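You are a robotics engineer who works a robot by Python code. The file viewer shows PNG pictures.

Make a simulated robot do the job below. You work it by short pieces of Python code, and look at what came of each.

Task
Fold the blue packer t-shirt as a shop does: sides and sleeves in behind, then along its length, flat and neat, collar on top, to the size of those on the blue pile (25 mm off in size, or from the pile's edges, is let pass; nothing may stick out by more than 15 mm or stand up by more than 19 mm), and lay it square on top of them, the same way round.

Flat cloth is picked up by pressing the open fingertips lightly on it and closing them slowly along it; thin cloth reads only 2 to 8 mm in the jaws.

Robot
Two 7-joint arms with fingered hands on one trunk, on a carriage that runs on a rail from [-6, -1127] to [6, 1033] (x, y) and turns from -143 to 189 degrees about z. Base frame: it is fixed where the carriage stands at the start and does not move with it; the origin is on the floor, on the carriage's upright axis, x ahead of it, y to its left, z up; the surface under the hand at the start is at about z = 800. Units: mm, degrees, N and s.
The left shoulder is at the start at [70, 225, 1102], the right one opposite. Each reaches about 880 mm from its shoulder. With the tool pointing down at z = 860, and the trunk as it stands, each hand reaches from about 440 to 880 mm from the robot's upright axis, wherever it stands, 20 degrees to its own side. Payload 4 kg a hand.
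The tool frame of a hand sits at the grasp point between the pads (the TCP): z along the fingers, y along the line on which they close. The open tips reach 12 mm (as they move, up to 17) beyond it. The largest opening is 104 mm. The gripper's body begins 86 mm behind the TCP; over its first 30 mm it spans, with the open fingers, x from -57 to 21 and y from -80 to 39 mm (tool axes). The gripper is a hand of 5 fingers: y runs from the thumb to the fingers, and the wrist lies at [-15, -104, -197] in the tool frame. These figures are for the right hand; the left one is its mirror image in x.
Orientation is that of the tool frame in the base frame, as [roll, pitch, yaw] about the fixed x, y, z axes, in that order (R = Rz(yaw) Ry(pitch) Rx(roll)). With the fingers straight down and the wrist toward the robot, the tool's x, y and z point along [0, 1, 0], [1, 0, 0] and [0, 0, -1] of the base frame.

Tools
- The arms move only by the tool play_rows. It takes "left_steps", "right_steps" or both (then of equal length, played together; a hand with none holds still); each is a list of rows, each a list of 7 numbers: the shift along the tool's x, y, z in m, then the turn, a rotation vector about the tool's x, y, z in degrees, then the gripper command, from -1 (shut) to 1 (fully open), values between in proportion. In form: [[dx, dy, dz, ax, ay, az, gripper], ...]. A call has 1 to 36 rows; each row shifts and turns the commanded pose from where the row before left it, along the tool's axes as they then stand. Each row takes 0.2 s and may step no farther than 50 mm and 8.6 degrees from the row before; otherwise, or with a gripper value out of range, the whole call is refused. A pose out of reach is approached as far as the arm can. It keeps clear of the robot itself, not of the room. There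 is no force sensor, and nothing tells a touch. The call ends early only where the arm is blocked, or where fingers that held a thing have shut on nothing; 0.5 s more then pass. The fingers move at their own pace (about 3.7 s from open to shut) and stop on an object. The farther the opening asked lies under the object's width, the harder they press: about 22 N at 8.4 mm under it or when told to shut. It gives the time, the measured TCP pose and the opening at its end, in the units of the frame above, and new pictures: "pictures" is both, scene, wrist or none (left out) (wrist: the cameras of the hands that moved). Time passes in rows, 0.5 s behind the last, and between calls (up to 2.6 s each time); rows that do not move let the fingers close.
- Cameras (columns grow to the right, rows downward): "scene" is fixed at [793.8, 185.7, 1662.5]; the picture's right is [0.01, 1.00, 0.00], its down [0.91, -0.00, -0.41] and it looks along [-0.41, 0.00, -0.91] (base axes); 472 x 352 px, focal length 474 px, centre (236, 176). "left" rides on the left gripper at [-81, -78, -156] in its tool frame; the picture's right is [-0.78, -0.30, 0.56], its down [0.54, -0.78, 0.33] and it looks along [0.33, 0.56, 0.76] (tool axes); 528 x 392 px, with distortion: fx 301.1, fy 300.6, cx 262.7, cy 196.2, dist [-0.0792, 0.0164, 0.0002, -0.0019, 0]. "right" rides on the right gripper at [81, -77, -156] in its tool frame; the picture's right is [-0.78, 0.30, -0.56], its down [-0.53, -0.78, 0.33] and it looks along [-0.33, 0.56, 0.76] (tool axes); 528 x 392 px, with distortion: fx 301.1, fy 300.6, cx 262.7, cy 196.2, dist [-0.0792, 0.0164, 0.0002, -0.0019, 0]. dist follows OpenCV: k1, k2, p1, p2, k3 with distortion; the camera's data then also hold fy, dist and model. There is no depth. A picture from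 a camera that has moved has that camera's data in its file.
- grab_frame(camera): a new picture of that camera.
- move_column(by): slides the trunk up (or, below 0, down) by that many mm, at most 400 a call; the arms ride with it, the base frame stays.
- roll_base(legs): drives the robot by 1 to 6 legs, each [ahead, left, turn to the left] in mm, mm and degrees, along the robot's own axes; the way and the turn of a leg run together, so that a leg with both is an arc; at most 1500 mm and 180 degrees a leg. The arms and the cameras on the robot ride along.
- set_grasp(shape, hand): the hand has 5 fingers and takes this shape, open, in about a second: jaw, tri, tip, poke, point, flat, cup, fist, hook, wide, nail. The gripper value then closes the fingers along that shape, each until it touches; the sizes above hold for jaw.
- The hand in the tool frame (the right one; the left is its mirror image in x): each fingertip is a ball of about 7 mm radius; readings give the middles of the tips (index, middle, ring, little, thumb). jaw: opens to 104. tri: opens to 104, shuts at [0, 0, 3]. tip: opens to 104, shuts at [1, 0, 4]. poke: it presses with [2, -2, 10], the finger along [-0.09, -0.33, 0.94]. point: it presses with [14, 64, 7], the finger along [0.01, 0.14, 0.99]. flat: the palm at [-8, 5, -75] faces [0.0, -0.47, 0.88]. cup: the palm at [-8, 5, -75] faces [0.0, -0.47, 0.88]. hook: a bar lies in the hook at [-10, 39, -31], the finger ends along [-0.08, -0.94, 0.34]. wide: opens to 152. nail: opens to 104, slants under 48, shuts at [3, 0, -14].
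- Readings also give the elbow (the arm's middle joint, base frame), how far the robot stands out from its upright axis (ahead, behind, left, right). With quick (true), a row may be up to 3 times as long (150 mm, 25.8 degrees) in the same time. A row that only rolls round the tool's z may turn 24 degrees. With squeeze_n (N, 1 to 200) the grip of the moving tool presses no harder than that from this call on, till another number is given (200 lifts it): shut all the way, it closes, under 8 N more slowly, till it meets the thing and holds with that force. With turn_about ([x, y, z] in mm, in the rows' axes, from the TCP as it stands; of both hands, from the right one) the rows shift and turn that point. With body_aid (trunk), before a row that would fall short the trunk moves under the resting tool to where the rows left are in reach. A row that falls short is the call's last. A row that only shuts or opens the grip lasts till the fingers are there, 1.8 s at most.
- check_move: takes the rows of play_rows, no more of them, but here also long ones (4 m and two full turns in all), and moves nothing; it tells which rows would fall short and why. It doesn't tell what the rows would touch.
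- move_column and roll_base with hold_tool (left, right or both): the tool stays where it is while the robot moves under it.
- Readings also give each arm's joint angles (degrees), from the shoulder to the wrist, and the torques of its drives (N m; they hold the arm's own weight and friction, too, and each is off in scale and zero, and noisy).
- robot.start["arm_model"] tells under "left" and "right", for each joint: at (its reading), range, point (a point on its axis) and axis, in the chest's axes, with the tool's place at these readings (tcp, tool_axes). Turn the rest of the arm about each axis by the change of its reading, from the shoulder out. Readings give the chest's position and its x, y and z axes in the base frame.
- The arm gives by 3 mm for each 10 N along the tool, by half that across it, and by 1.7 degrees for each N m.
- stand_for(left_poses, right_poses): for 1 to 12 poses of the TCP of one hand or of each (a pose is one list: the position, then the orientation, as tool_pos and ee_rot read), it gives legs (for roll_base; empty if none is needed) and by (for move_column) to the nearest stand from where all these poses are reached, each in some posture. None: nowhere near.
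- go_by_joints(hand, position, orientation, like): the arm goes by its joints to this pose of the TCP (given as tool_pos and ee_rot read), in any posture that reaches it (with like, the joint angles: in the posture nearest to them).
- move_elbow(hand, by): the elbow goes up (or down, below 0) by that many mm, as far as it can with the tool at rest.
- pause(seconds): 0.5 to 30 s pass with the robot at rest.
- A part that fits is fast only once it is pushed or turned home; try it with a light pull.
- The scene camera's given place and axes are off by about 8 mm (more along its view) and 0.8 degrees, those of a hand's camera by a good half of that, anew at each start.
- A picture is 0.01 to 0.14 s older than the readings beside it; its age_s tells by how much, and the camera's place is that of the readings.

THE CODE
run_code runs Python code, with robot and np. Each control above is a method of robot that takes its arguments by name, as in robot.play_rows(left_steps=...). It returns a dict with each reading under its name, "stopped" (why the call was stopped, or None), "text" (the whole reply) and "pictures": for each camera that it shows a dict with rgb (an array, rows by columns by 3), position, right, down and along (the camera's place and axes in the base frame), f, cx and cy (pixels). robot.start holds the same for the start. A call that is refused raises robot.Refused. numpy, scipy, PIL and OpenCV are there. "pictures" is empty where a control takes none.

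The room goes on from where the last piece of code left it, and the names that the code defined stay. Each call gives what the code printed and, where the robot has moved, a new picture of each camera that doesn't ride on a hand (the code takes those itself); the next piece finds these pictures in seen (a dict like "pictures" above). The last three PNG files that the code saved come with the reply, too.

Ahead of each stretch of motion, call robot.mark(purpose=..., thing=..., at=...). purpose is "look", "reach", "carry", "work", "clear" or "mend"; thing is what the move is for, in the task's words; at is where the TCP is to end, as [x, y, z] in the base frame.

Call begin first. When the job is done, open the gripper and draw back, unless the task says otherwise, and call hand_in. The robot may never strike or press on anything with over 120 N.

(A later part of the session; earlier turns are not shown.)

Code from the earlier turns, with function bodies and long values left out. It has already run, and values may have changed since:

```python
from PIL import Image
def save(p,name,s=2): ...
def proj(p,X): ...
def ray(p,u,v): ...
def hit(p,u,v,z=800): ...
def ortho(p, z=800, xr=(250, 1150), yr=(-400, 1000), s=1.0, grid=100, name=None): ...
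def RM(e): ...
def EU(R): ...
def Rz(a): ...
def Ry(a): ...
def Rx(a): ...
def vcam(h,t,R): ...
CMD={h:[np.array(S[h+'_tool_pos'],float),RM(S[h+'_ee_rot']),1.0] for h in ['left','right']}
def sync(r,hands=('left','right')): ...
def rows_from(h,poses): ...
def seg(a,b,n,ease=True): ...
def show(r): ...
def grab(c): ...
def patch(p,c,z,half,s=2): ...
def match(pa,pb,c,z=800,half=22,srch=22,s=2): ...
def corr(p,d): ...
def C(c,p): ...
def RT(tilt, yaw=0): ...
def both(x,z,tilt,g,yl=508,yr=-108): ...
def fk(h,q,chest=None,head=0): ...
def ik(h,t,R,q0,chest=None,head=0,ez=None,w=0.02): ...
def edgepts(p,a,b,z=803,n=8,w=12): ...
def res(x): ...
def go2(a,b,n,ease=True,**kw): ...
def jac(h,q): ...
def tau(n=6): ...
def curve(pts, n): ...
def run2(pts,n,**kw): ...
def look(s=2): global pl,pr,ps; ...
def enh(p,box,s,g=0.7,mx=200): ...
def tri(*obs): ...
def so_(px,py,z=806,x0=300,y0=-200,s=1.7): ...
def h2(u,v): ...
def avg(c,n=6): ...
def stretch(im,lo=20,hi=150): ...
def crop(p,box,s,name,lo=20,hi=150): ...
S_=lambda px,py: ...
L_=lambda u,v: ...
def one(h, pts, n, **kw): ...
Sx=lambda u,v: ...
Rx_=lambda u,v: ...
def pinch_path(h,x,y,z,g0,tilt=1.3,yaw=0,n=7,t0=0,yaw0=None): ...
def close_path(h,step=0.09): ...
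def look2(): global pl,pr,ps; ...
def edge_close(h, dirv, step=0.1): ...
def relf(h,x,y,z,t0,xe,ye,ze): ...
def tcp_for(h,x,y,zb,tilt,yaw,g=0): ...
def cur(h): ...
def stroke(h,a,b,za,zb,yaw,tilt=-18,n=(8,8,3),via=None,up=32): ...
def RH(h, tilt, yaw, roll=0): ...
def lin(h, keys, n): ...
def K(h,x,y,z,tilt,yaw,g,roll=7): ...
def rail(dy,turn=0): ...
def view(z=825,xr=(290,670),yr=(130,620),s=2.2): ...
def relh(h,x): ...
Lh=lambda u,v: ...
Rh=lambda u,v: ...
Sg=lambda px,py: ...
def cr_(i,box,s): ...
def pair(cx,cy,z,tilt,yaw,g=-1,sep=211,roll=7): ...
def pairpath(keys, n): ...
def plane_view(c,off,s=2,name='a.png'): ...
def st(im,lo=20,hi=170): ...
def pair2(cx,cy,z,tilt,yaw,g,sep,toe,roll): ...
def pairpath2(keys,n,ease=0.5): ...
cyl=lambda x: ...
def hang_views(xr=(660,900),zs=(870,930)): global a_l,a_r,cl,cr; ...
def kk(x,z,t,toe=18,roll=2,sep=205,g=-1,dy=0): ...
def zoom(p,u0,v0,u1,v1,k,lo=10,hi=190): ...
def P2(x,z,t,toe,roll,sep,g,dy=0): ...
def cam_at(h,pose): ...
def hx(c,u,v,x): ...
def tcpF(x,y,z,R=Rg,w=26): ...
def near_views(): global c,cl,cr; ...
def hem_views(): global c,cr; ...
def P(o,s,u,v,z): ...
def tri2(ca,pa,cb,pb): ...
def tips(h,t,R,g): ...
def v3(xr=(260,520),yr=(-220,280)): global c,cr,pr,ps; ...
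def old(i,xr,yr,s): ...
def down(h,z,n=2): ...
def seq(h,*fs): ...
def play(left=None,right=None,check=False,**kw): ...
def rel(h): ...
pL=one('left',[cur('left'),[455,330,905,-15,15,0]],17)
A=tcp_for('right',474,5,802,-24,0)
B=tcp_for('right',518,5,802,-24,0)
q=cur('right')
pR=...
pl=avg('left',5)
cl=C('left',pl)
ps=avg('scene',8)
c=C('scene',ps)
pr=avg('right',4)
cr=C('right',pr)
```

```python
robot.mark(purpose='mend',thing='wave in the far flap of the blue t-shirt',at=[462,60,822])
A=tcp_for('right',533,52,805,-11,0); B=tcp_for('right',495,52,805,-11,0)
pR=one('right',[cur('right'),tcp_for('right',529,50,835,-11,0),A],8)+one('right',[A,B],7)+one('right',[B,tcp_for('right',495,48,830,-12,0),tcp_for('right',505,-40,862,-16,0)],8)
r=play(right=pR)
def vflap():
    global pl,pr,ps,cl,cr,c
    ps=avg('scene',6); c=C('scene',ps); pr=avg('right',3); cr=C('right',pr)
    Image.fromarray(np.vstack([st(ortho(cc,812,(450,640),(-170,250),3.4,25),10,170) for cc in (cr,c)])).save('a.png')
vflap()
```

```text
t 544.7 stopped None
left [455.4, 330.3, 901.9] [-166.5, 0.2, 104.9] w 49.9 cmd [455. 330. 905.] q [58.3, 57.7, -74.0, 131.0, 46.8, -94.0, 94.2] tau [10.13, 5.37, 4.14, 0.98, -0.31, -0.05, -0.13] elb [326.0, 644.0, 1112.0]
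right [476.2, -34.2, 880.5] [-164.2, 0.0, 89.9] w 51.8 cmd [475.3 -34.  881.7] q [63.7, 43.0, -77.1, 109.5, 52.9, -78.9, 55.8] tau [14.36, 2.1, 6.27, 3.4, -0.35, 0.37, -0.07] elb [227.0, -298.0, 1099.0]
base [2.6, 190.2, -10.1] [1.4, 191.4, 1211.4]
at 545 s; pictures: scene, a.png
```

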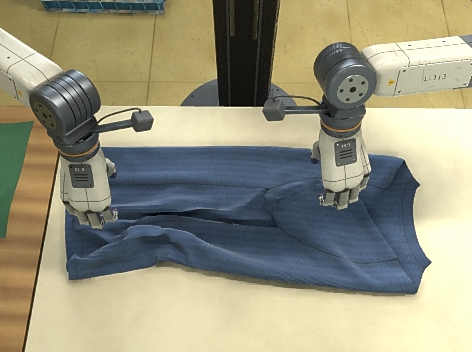

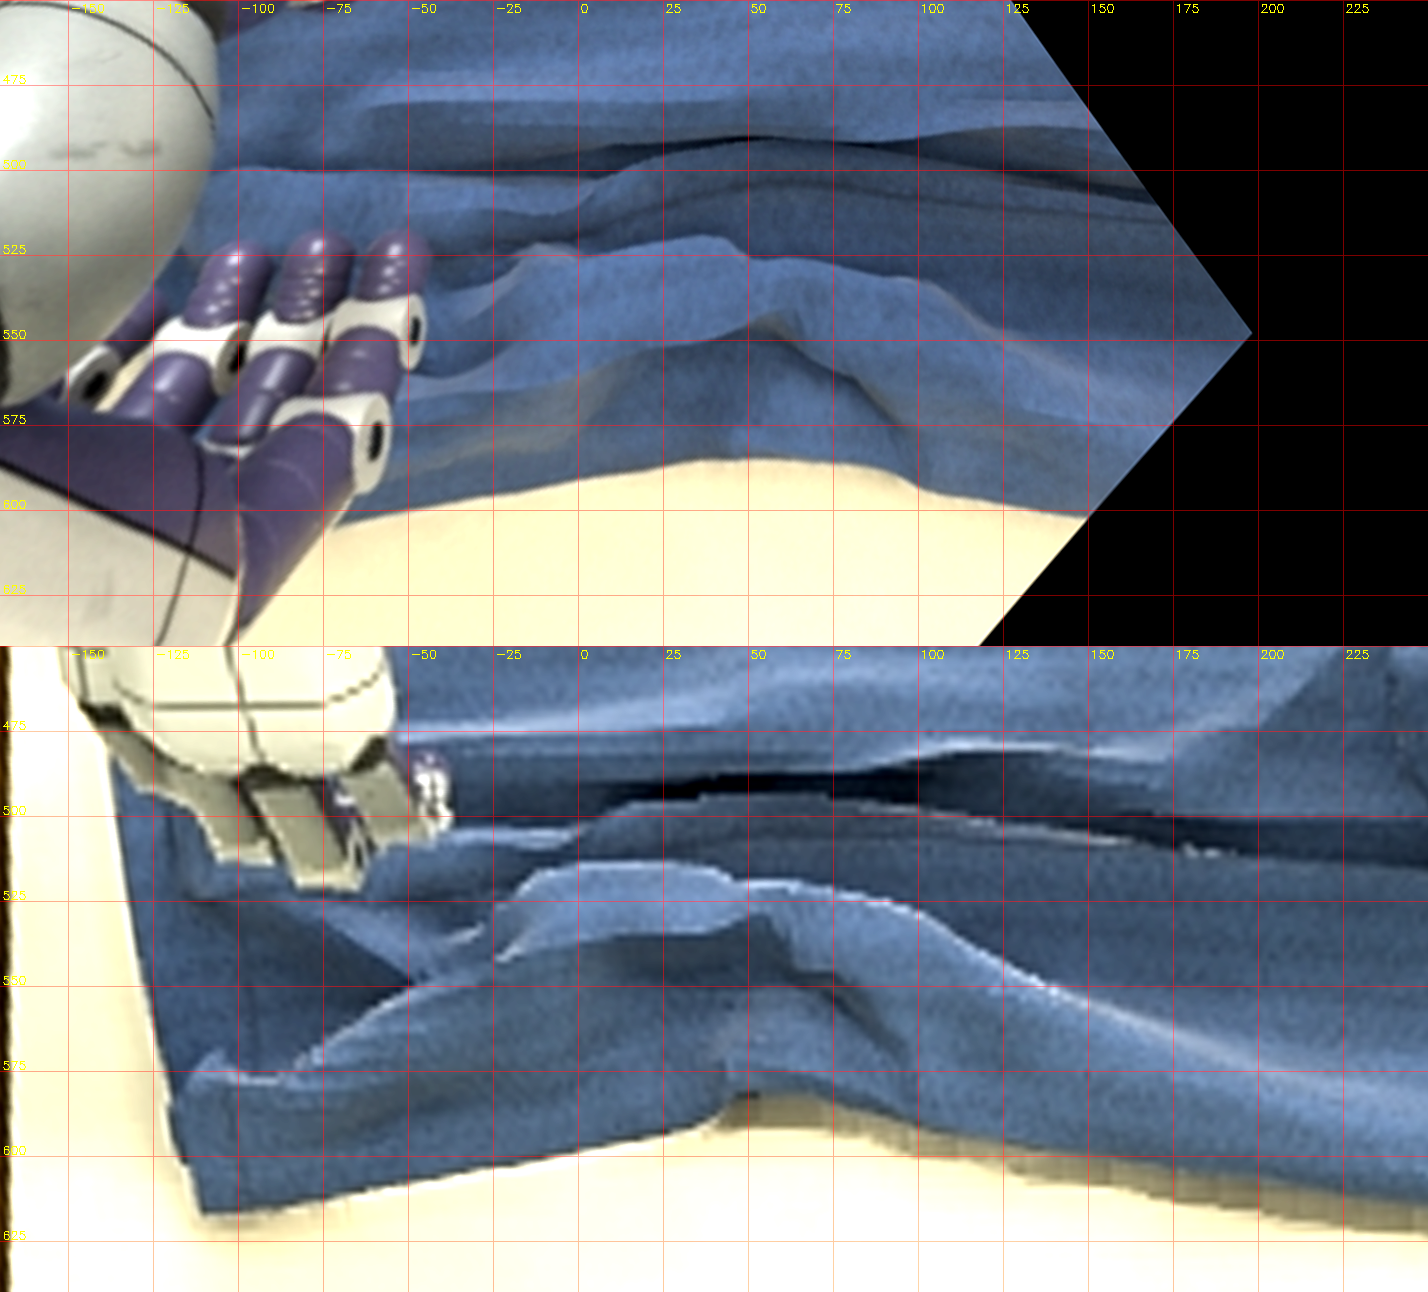

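```python
def spread_pose(h,th,yaw,g,dz,zb):
    # thumb tip bottom at (th, zb); finger bottoms dz higher
    sep=15+52*(g+1); tilt=np.degrees(np.arcsin((dz+1.0)/sep)); R=RT(tilt,yaw)
    t=np.array([th[0],th[1],zb+7.])-R@np.array([0,-8-26*(g+1),2.8]); return [*t,tilt,yaw,g]
def spread(h,th,yaw,g0,g1,dz,zb,n=8):
    gs=list(np.linspace(g0,g1,n+1)[1:])+[g1]; out=[]
    for i,v in enumerate(gs):
        q=spread_pose(h,th,yaw,gs[i-1] if i else g0,dz,zb); out.append((np.array(q[:3]),RT(q[3],q[4]),float(v)))
    return out
robot.mark(purpose='mend',thing='wave in the far flap of the blue t-shirt',at=[585,52,815])
A=spread_pose('right',(501,54),0,-0.12,4.5,805); B=spread_pose('right',(534,54),0,-0.12,4.5,805)
A0=list(A); A0[2]+=48
pR=one('right',[cur('right'),[505,20,880,-4,0,-0.1],A0,A],12)+one('right',[A,B],6)+spread('right',(534,54),0,-0.12,0.6,4.5,805)
E=spread_pose('right',(534,54),0,0.6,4.5,805); E1=list(E); E1[2]+=30
pR+=one('right',[E,E1,[545,-35,885,-10,0,0.2]],9)
r=play(right=pR); vflap()
```

```text
t 552.6 stopped None
left [455.4, 330.4, 901.7] [-166.5, 0.2, 104.9] w 49.9 cmd [455. 330. 905.] q [58.3, 57.7, -74.0, 130.9, 46.7, -94.0, 94.2] tau [10.16, 5.23, 4.12, 1.03, -0.3, -0.06, -0.11] elb [326.0, 644.0, 1112.0]
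right [545.9, -35.3, 883.8] [-170.0, -0.1, 89.9] w 63.5 cmd [545. -35. 885.] q [66.2, 38.1, -77.7, 98.7, 50.3, -72.4, 52.0] tau [16.71, 1.37, 6.79, 3.05, -0.42, 0.28, 0.04] elb [251.0, -278.0, 1103.0]
base [2.6, 190.2, -10.1] [1.5, 191.6, 1211.6]
at 553 s; pictures: scene, a.png
```

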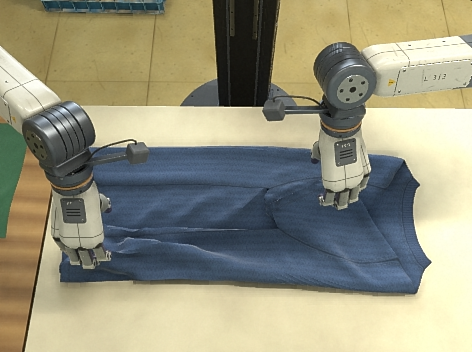

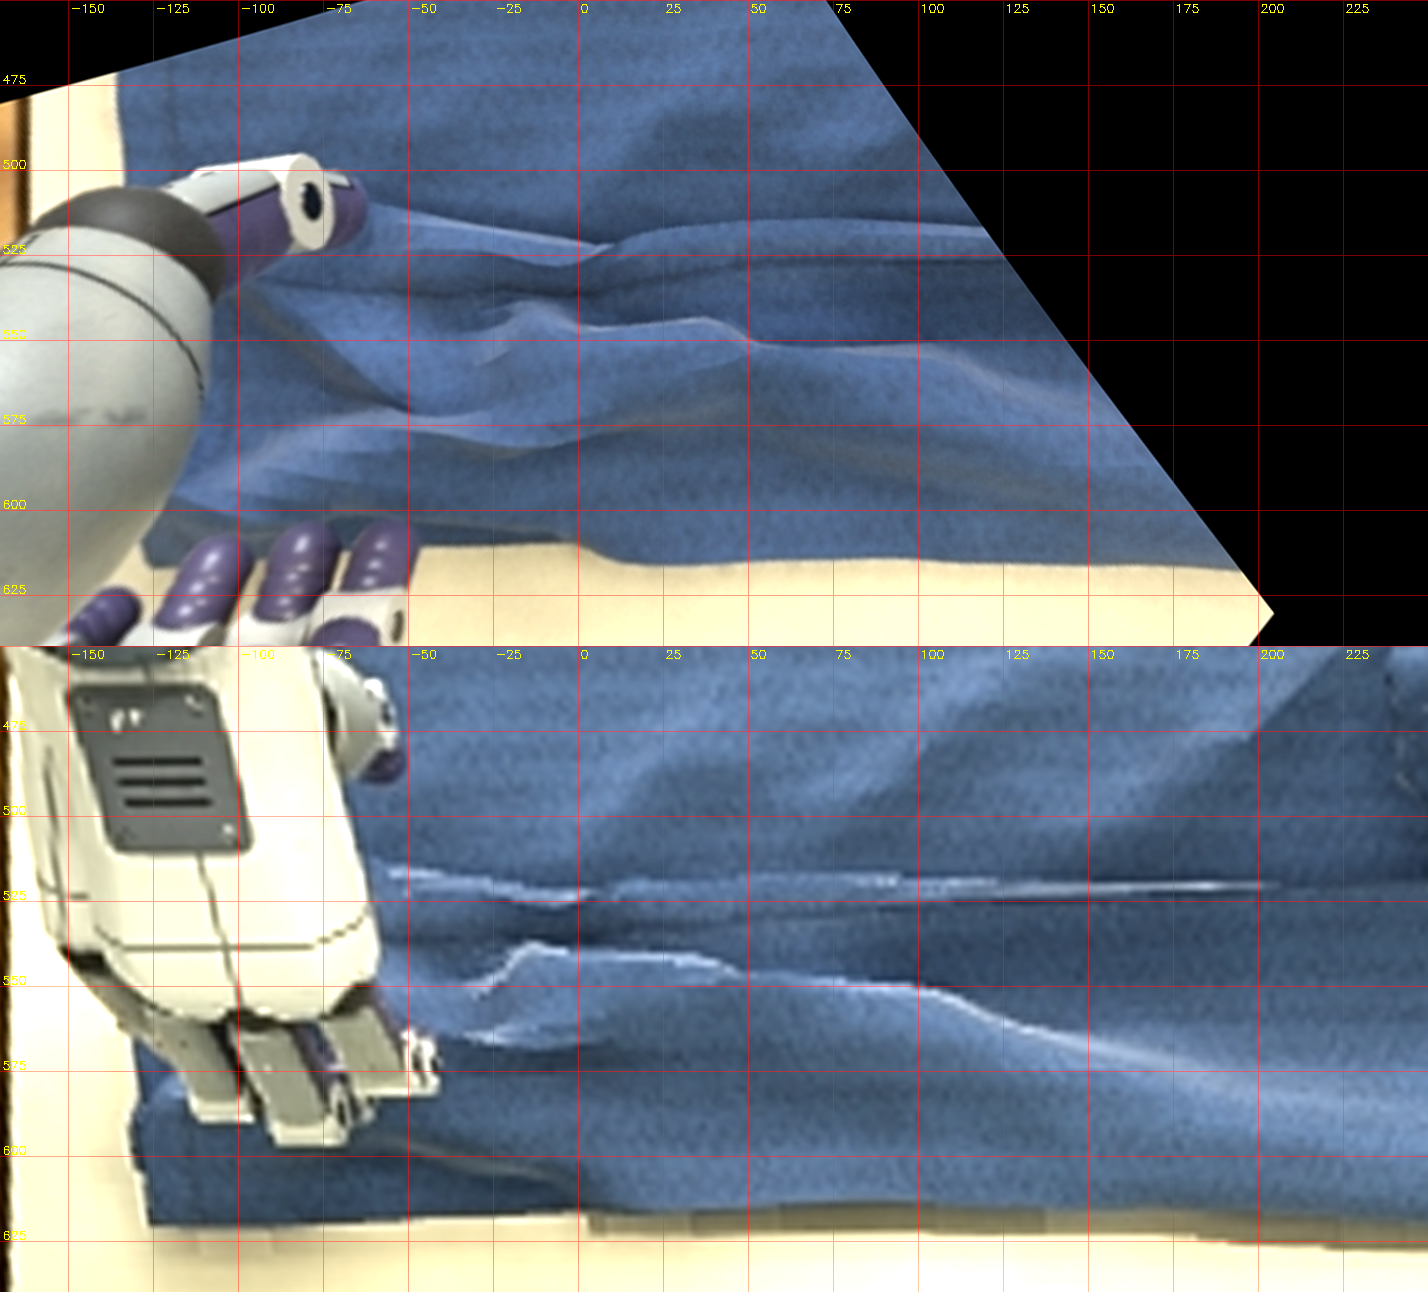

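```python
robot.mark(purpose='mend',thing='crinkled far flap of the blue t-shirt',at=[545,-70,790])
r=robot.set_grasp(shape='flat',hand='right'); show(r); print(r['right_fingertips'])
CMD['right'][2]=1.0
F=np.array(r['right_fingertips'])
for t in (20,24,28):
    R=RT(t,0); print(t,np.round(F@R.T,1).tolist(),'palm',np.round(R@[-8,5,-75]),'wrist',np.round(R@[-15,-104,-197]),'cam',np.round(R@[81,-77,-156]))
look2()
```

```text
t 553.5 stopped None
left [455.4, 330.3, 901.8] [-166.5, 0.2, 104.9] w 49.9 cmd [455. 330. 905.] q [58.3, 57.6, -74.0, 130.9, 46.7, -94.0, 94.2] tau [9.91, 5.76, 4.28, 1.05, -0.3, 0.0, -0.12] elb [326.0, 644.0, 1112.0]
right [545.8, -34.8, 884.0] [-170.0, -0.1, 89.9] w 95.9 cmd [545. -35. 885.] q [66.2, 38.0, -77.7, 98.7, 50.3, -72.5, 52.1] tau [15.67, 0.97, 6.77, 3.06, -0.57, 0.41, -0.05] elb [252.0, -278.0, 1103.0]
base [2.6, 190.2, -10.1] [1.4, 191.5, 1211.6]
[[11.2, 92.3, -19.5], [-10.3, 101.3, -13.9], [-33.1, 94.1, -19.5], [-54.3, 74.1, -33.6], [45.2, 53.9, -46.2]]
20 [[80.1, 11.2, 49.9], [90.4, -10.3, 47.7], [81.8, -33.1, 50.5], [58.1, -54.3, 56.9], [34.8, 45.2, 61.8]] palm [-21.  -8.  72.] wrist [-165.  -15.  150.] cam [-126.   81.  120.]
24 [[76.4, 11.2, 55.4], [86.9, -10.3, 53.9], [78.0, -33.1, 56.1], [54.0, -54.3, 60.8], [30.4, 45.2, 64.1]] palm [-26.  -8.  71.] wrist [-175.  -15.  138.] cam [-134.   81.  111.]
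28 [[72.3, 11.2, 60.5], [82.9, -10.3, 59.8], [73.9, -33.1, 61.4], [49.7, -54.3, 64.5], [25.9, 45.2, 66.1]] palm [-31.  -8.  69.] wrist [-184.  -15.  125.] cam [-141.   81.  102.]
at 554 s; pictures: scene, h.png, s.png
```

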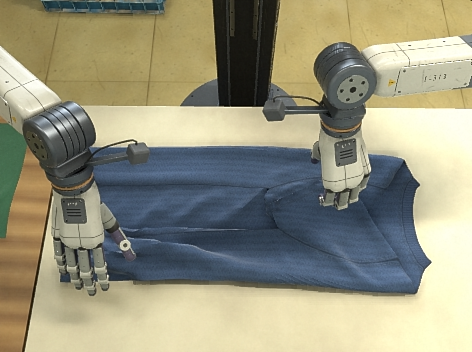

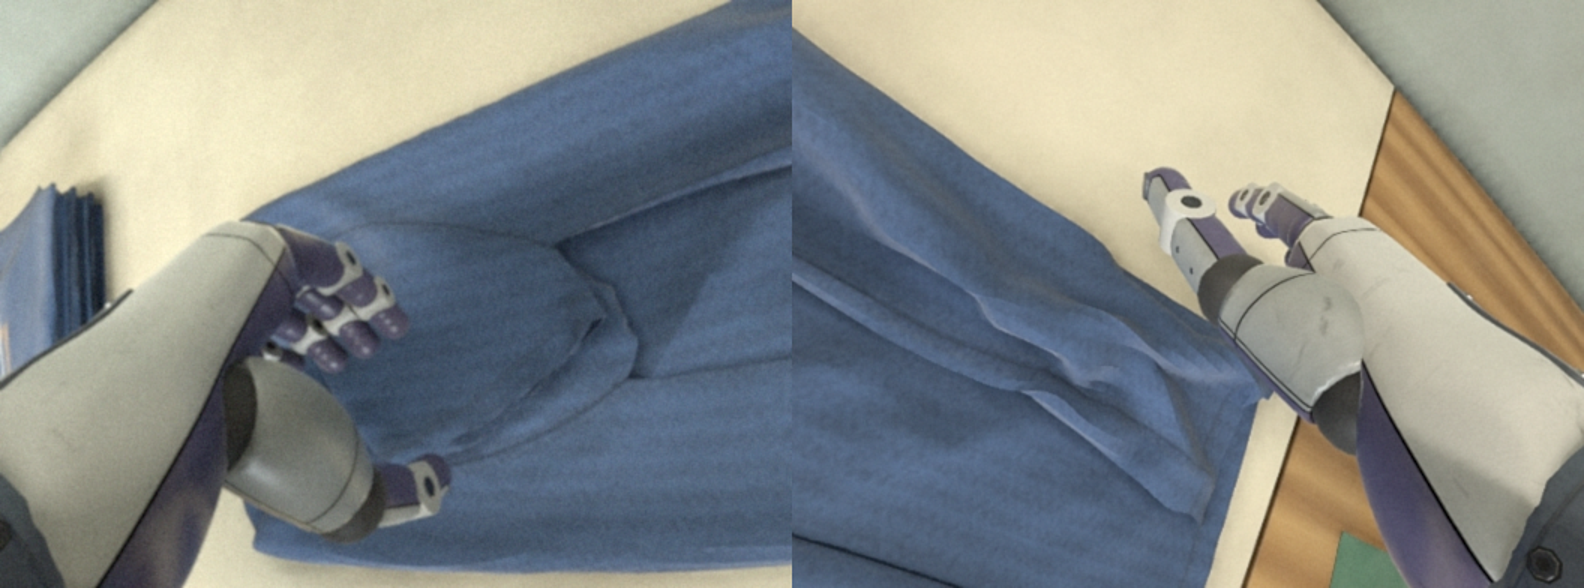

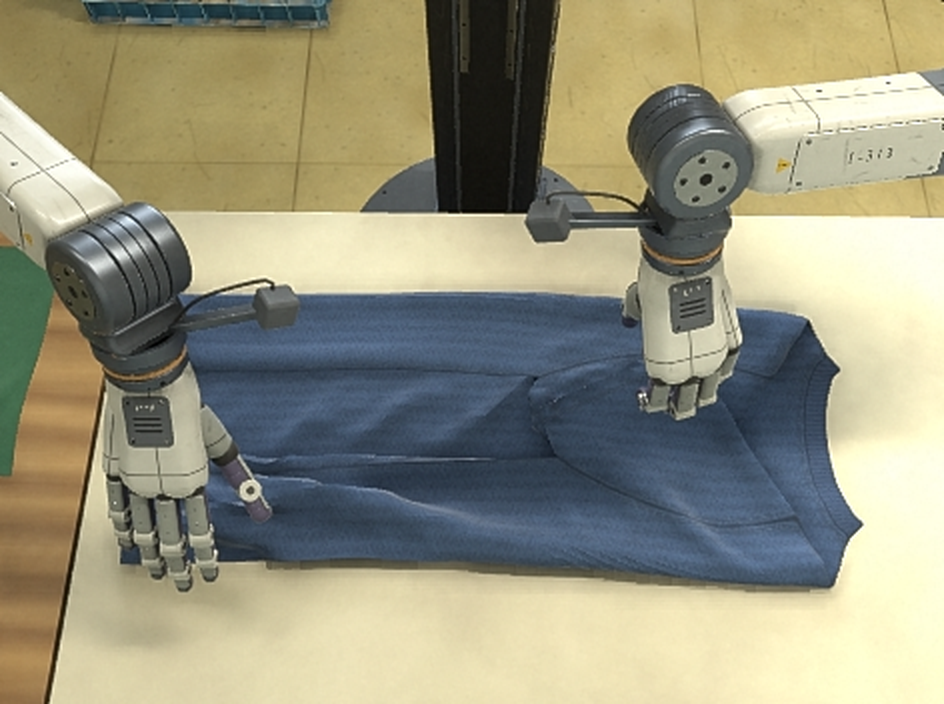

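```python
def pats(h,pts,n0=12,up=32,tilt=27,nh=7):
    # pts: middle fingertip x,y, bottom z, yaw
    s=1 if h=='right' else -1; out=[]; q=cur(h)
    for i,(x,y,zb,yaw) in enumerate(pts):
        R=RT(tilt,yaw); t=np.array([x,y,zb+7.])-R@np.array([-10.3*s,101.3,-13.9]); D=[*t,tilt,yaw,1]; U=list(D); U[2]+=up
        out+=one(h,[q,U],n0 if i==0 else 4)+one(h,[U,D],4)+one(h,[D,U],3); q=U
    return out
pR=pats('right',[(614,-78,807,0),(612,0,807,0)],n0=10)
r=play(right=pR,check=True)
if r['text'].startswith('every'):
    r=play(right=pR[:14]); look2()
```

```text
every row is in reach
right fingertips at the last pose, as now bent (base frame): [[602.0, 21.0, 846.0], [612.0, 0.0, 845.0], [603.0, -23.0, 846.0], [579.0, -44.0, 850.0], [556.0, 55.0, 851.0]]
t 556.9 stopped None
left [455.5, 330.5, 901.7] [-166.5, 0.2, 104.9] w 49.9 cmd [455. 330. 905.] q [58.3, 57.7, -74.0, 130.9, 46.7, -93.9, 94.2] tau [9.94, 5.77, 4.19, 1.03, -0.28, 0.01, -0.12] elb [326.0, 644.0, 1112.0]
right [531.3, -67.6, 754.3] [152.7, 0.2, 90.1] w 0.0 cmd [530.1 -67.7 755.6] q [32.8, 44.6, -74.8, 99.0, -26.6, -43.3, 91.0] tau [10.62, 4.76, 4.9, 5.48, -0.65, -0.14, 0.06] elb [133.0, -289.0, 1000.0]
base [2.6, 190.2, -10.1] [1.3, 191.6, 1212.0]
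at 557 s; pictures: scene, h.png, s.png
```

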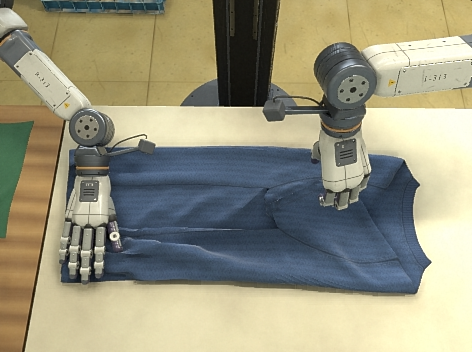

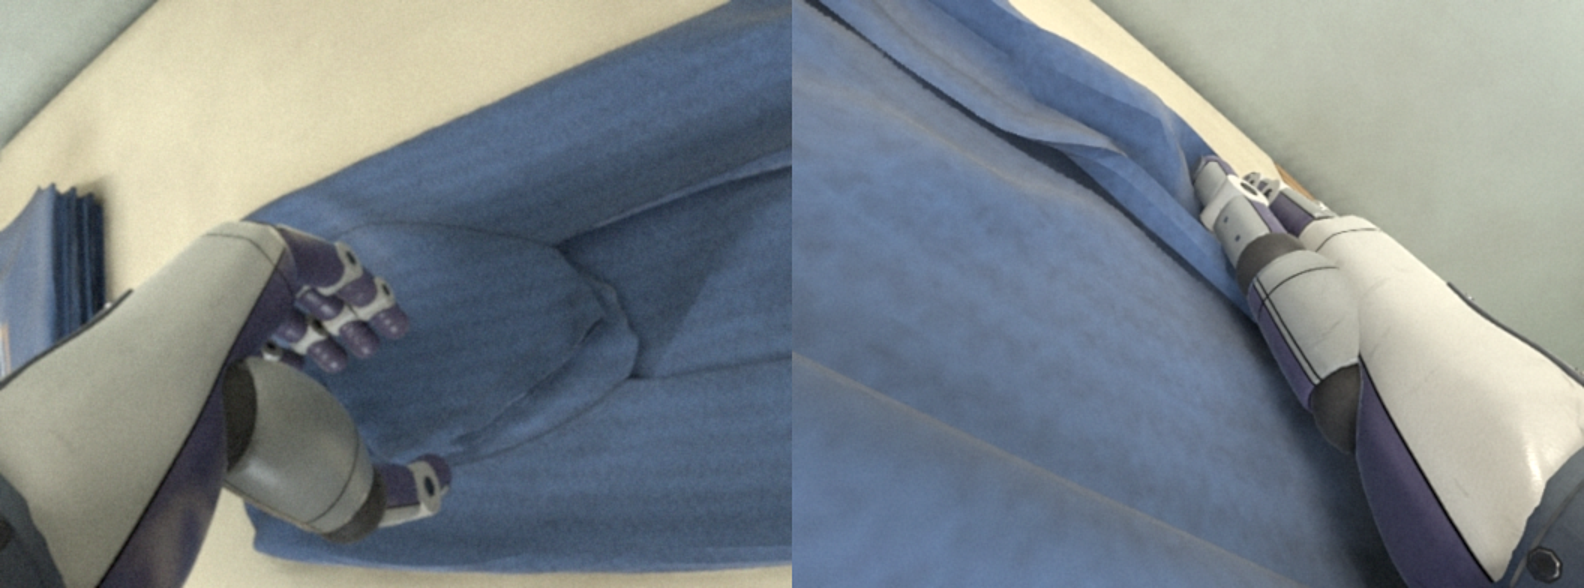

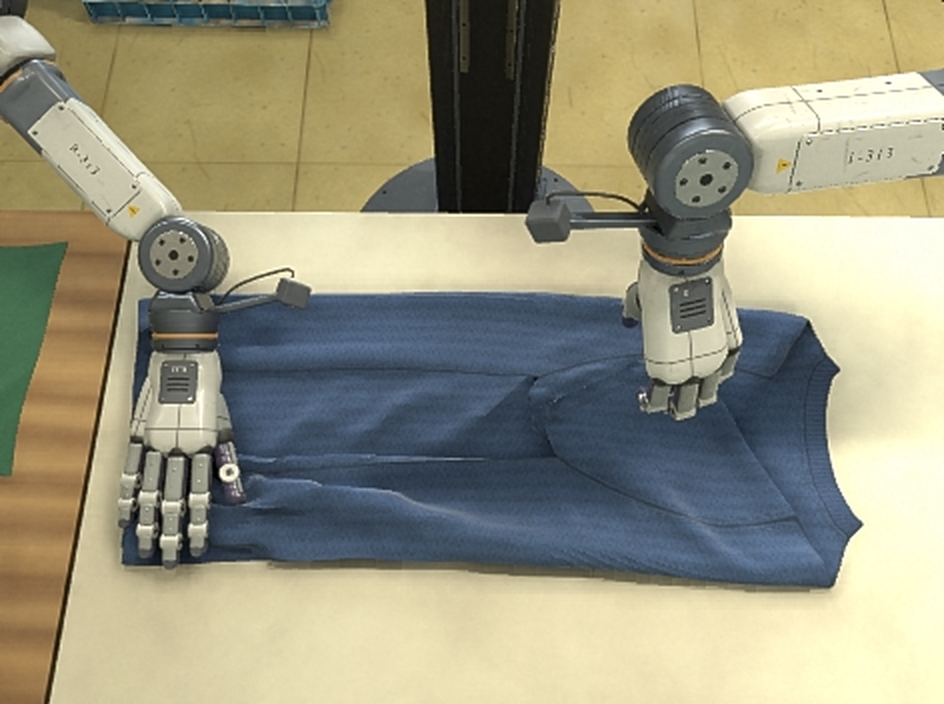

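```python
F=np.array(r['right_fingertips']); print(np.round(CMD['right'][0]+F@CMD['right'][1].T,1).tolist())
q=cur('right'); D=list(q); D[2]-=3.5; U=list(q); U[2]+=30
pR=seq('right',lambda:one('right',[q,D],2)+one('right',[D,U],3),lambda:pats('right',[(600,-5,804,0),(598,70,804,0)],n0=4))
r=play(right=pR)
pR=one('right',[cur('right'),[520,-20,830,18,0,1],[500,-100,850,10,0,1]],9)
r=play(right=pR); vflap(); look2()
```

```text
[[604.7, -56.1, 821.2], [616.8, -78.4, 820.9], [606.6, -99.8, 821.1], [581.6, -122.8, 822.1], [560.3, -26.4, 823.0]]
t 562.7 stopped None
left [455.6, 330.6, 901.7] [-166.5, 0.2, 104.9] w 49.9 cmd [455. 330. 905.] q [58.3, 57.7, -74.0, 130.9, 46.7, -94.0, 94.2] tau [9.79, 5.77, 4.22, 1.05, -0.29, 0.0, -0.12] elb [326.0, 644.0, 1112.0]
right [515.5, 80.0, 782.9] [152.8, 0.2, 90.1] w 0.0 cmd [514.1  80.3 784.6] q [33.9, 28.1, -79.2, 103.8, -25.3, -63.7, 83.0] tau [11.96, 0.7, 4.47, 6.1, -0.86, 0.13, 0.04] elb [180.0, -213.0, 957.0]
base [2.6, 190.2, -10.1] [1.4, 191.6, 1211.8]
t 565.0 stopped None
left [455.5, 330.6, 901.6] [-166.5, 0.2, 104.9] w 49.9 cmd [455. 330. 905.] q [58.2, 57.7, -74.0, 130.9, 46.7, -93.9, 94.2] tau [10.16, 5.26, 4.23, 1.08, -0.3, -0.05, -0.13] elb [326.0, 644.0, 1112.0]
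right [501.1, -100.5, 848.1] [169.9, 0.1, 90.0] w 0.0 cmd [ 500. -100.  850.] q [48.2, 56.1, -74.2, 115.0, 19.3, -54.3, 64.5] tau [11.81, 5.24, 6.39, 4.09, -0.66, 0.49, -0.06] elb [139.0, -337.0, 1079.0]
base [2.6, 190.2, -10.1] [1.4, 191.5, 1212.0]
at 565 s; pictures: scene, a.png, h.png, s.png
```

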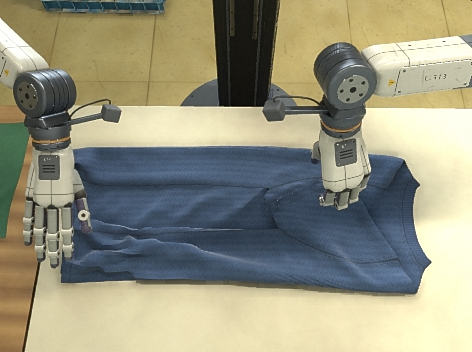

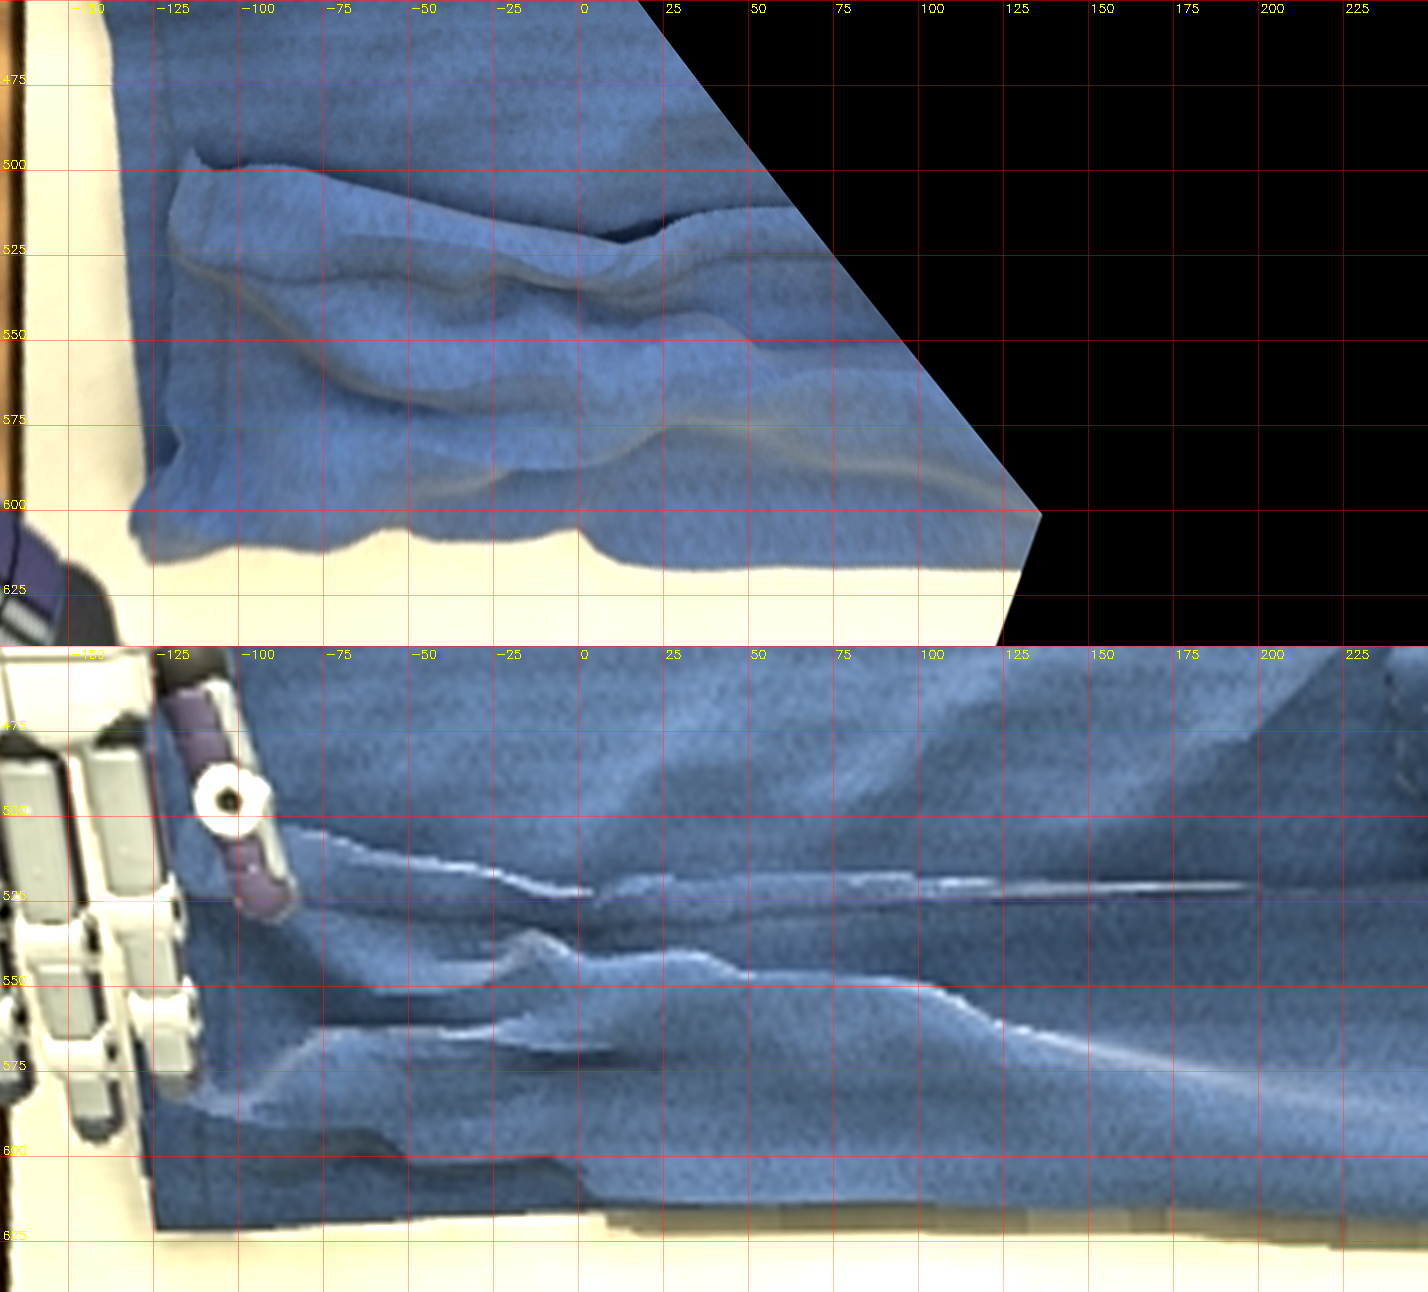

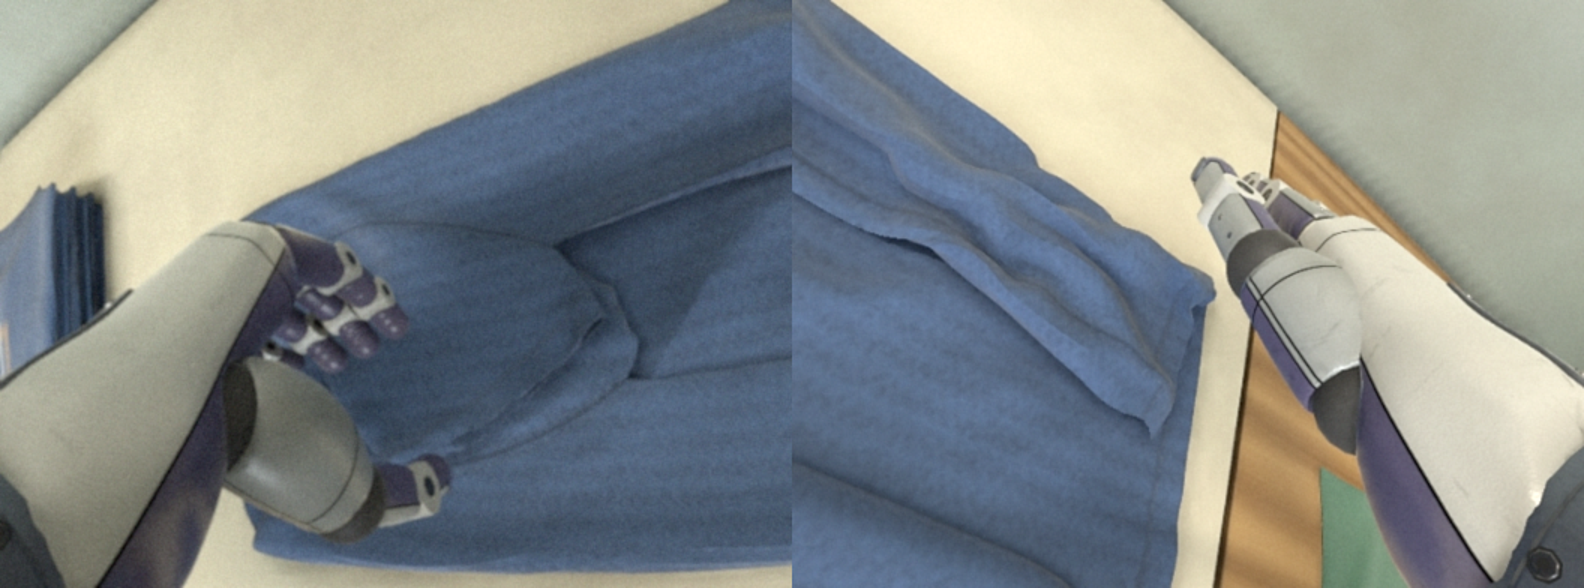

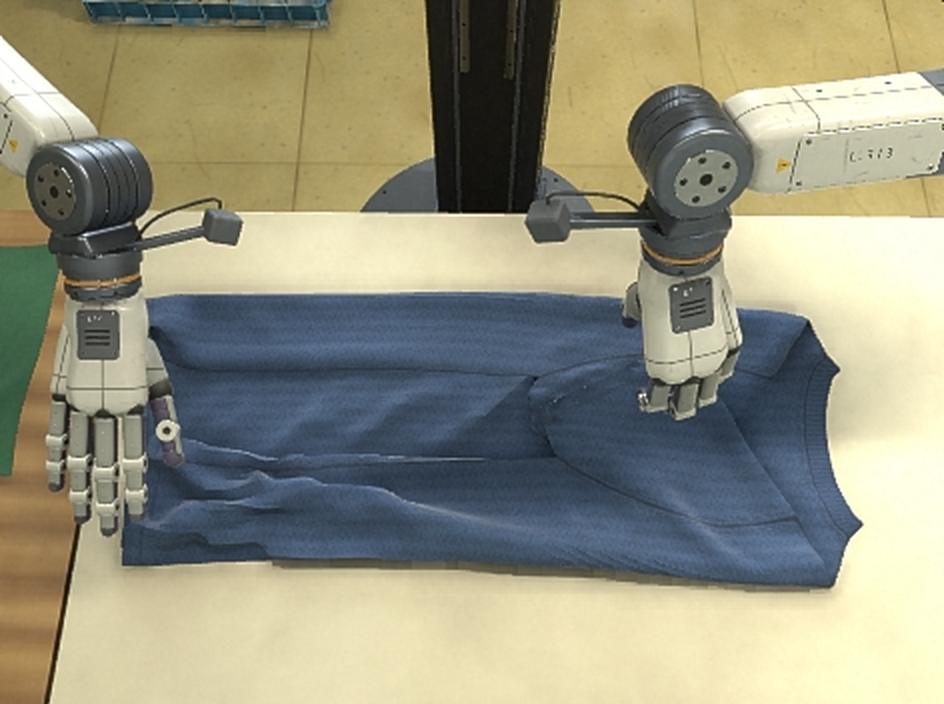

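```python
F=np.array(r['right_fingertips']); print(F.tolist(), np.round(F@RT(27,0).T,1).tolist())
FF=F[1].copy()
def pats(h,pts,n0=12,up=30,tilt=27):
    s=1 if h=='right' else -1; out=[]; q=cur(h)
    for i,(x,y,zb,yaw) in enumerate(pts):
        R=RT(tilt,yaw); t=np.array([x,y,zb+7.])-R@(FF*[s,1,1]); D=[*t,tilt,yaw,1]; U=list(D); U[2]+=up
        out+=one(h,[q,U],n0 if i==0 else 4)+one(h,[U,D],4)+one(h,[D,U],3); q=U
    return out
robot.mark(purpose='mend',thing='crinkled far flap of the blue t-shirt',at=[550,-62,746])
pR=pats('right',[(636,-74,804,0),(634,22,804,0)],n0=8)
r=play(right=pR[:12]); print(np.round(np.array(r['right_tool_pos'])+np.array(r['right_fingertips'])@RM(r['right_ee_rot']).T,1).tolist())
```

```text
[[11.6, 96.3, -24.5], [-10.7, 106.9, -18.8], [-32.1, 97.9, -23.6], [-55.1, 76.1, -35.8], [40.2, 57.2, -46.4]] [[74.7, 11.6, 65.5], [86.7, -10.7, 65.3], [76.5, -32.1, 65.5], [51.6, -55.1, 66.4], [29.9, 40.2, 67.3]]
t 567.8 stopped None
left [455.3, 330.8, 901.8] [-166.5, 0.3, 105.0] w 49.9 cmd [455. 330. 905.] q [58.3, 57.7, -74.0, 130.9, 46.7, -94.0, 94.2] tau [9.73, 5.69, 4.21, 0.94, -0.28, 0.01, -0.12] elb [326.0, 644.0, 1112.0]
right [550.7, -62.8, 745.7] [152.7, -0.1, 90.1] w 0.0 cmd [549.3 -63.3 745.7] q [30.2, 40.6, -69.2, 94.2, -25.8, -39.9, 86.6] tau [8.91, 4.83, 4.03, 3.75, -0.37, -0.19, 0.0] elb [135.0, -271.0, 982.0]
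base [2.6, 190.2, -10.1] [1.0, 191.9, 1211.5]
[[625.6, -50.6, 811.8], [637.1, -73.5, 811.4], [626.9, -94.9, 811.5], [601.0, -118.4, 813.2], [578.6, -20.7, 814.8]]
at 568 s; pictures: scene
```

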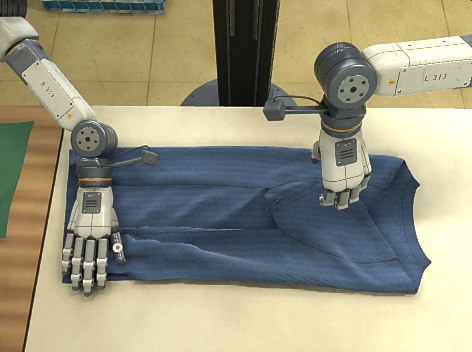

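```python
r=play(right=pR[12:]+one('right',[[*pR[-1][0],27,0,1],[525,-40,825,18,0,1],[500,-100,850,10,0,1]],8))
vflap(); look2()
```

```text
t 573.0 stopped None
left [455.6, 330.6, 901.7] [-166.5, 0.2, 104.9] w 49.9 cmd [455. 330. 905.] q [58.4, 57.7, -74.0, 130.9, 46.8, -94.0, 94.2] tau [10.02, 5.2, 4.19, 1.08, -0.31, -0.03, -0.13] elb [326.0, 644.0, 1112.0]
right [501.2, -99.7, 848.9] [169.8, 0.0, 90.1] w 95.9 cmd [ 500. -100.  850.] q [45.3, 55.6, -70.5, 115.2, 19.6, -54.9, 62.3] tau [11.32, 5.84, 6.25, 4.11, -0.62, 0.45, 0.04] elb [134.1, -335.0, 1070.0]
base [2.6, 190.2, -10.1] [1.4, 191.6, 1211.1]
at 573 s; pictures: scene, a.png, h.png, s.png
```

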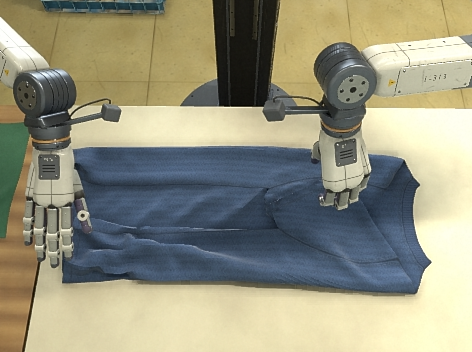

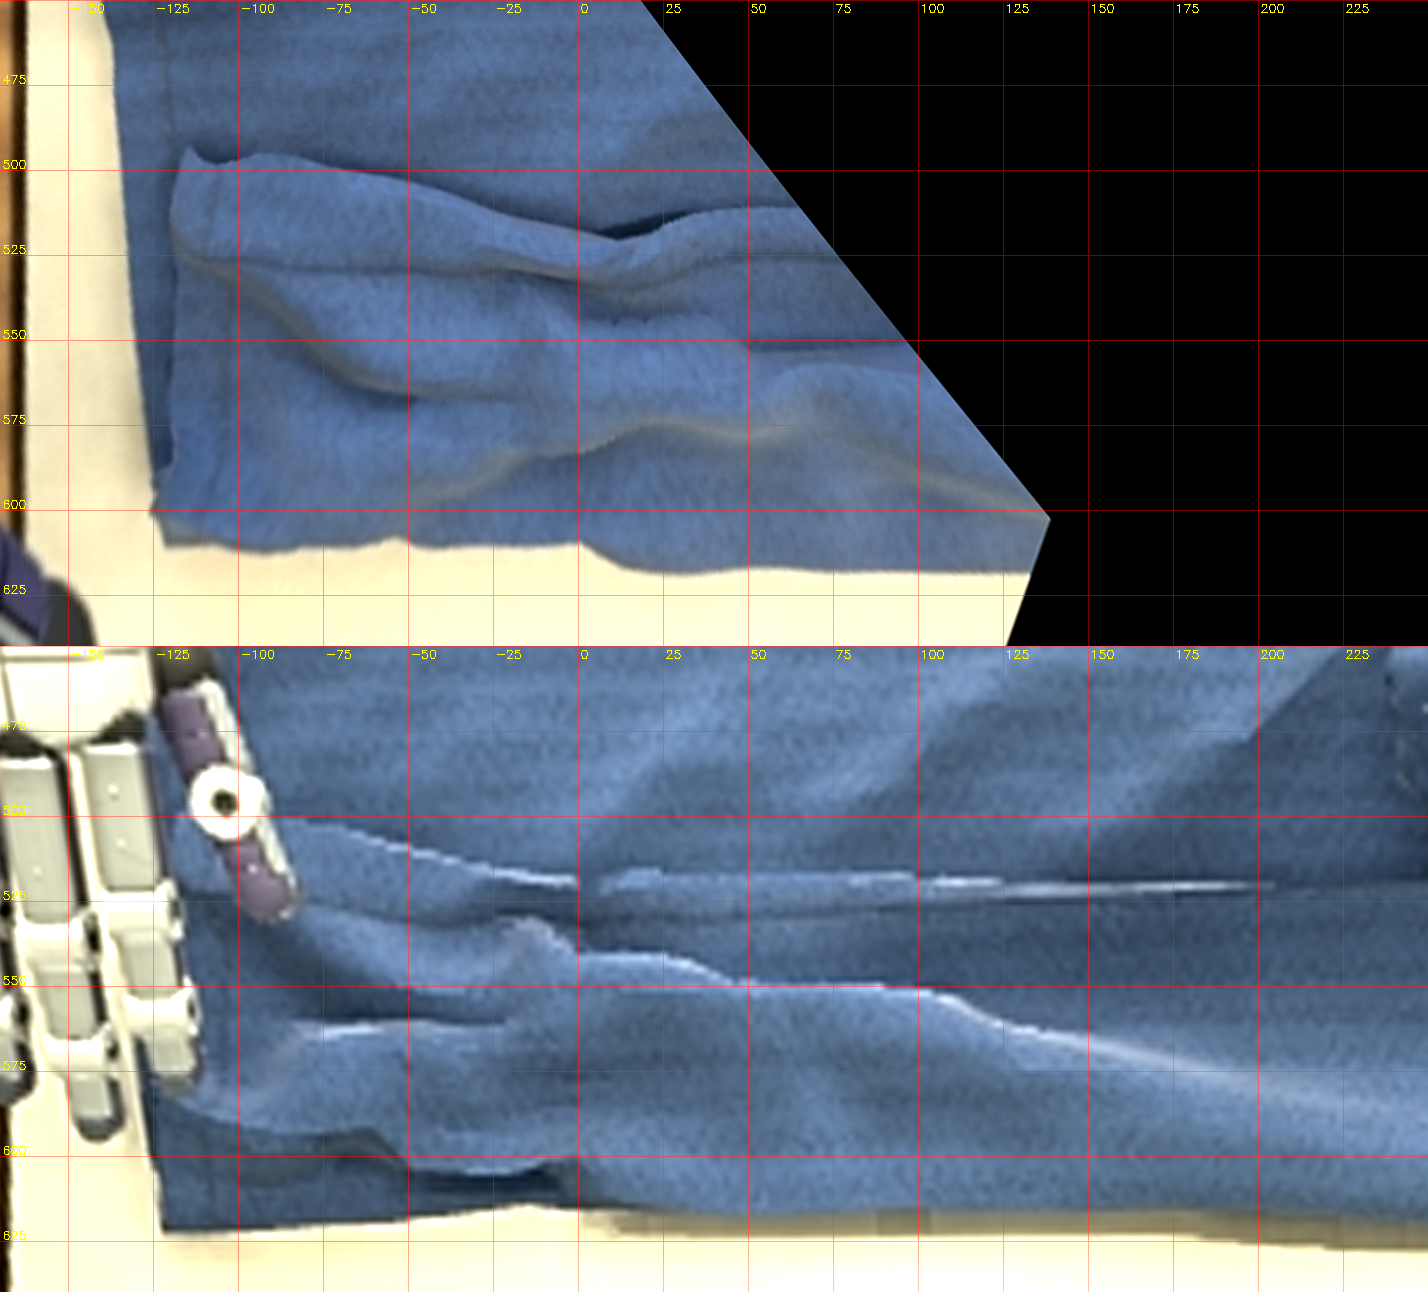

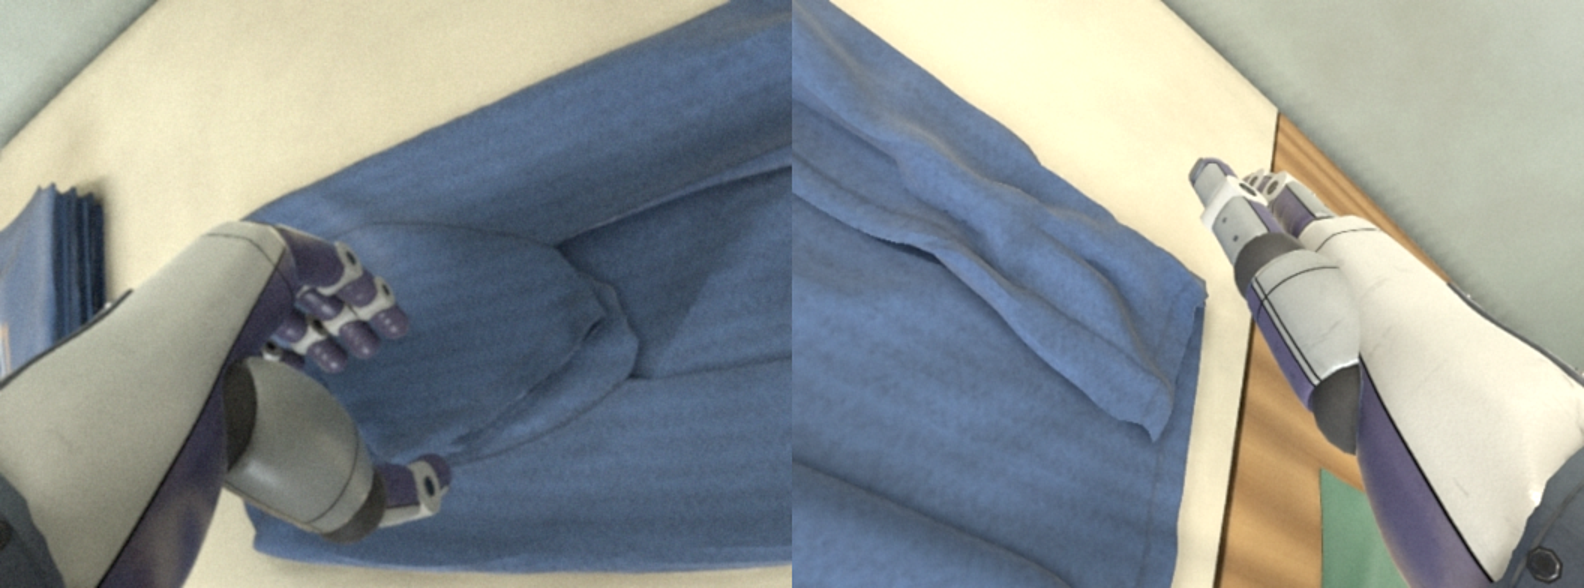

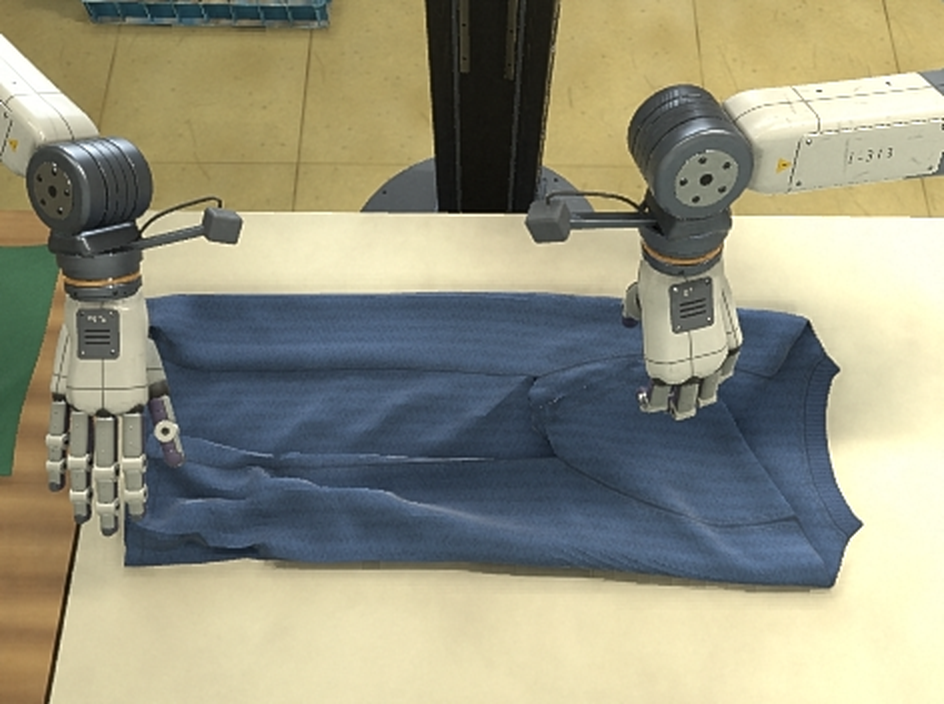

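```python
Image.fromarray(st(ortho(c,806,(300,680),(-200,600),1.75,50),10,190)).save('s.png')
print(r['chest_pos'] if 'chest_pos' in r else [k for k in r if 'chest' in k or 'base' in k])
```

```text
['chest position', 'chest axes']
at 573 s; pictures: s.png
```

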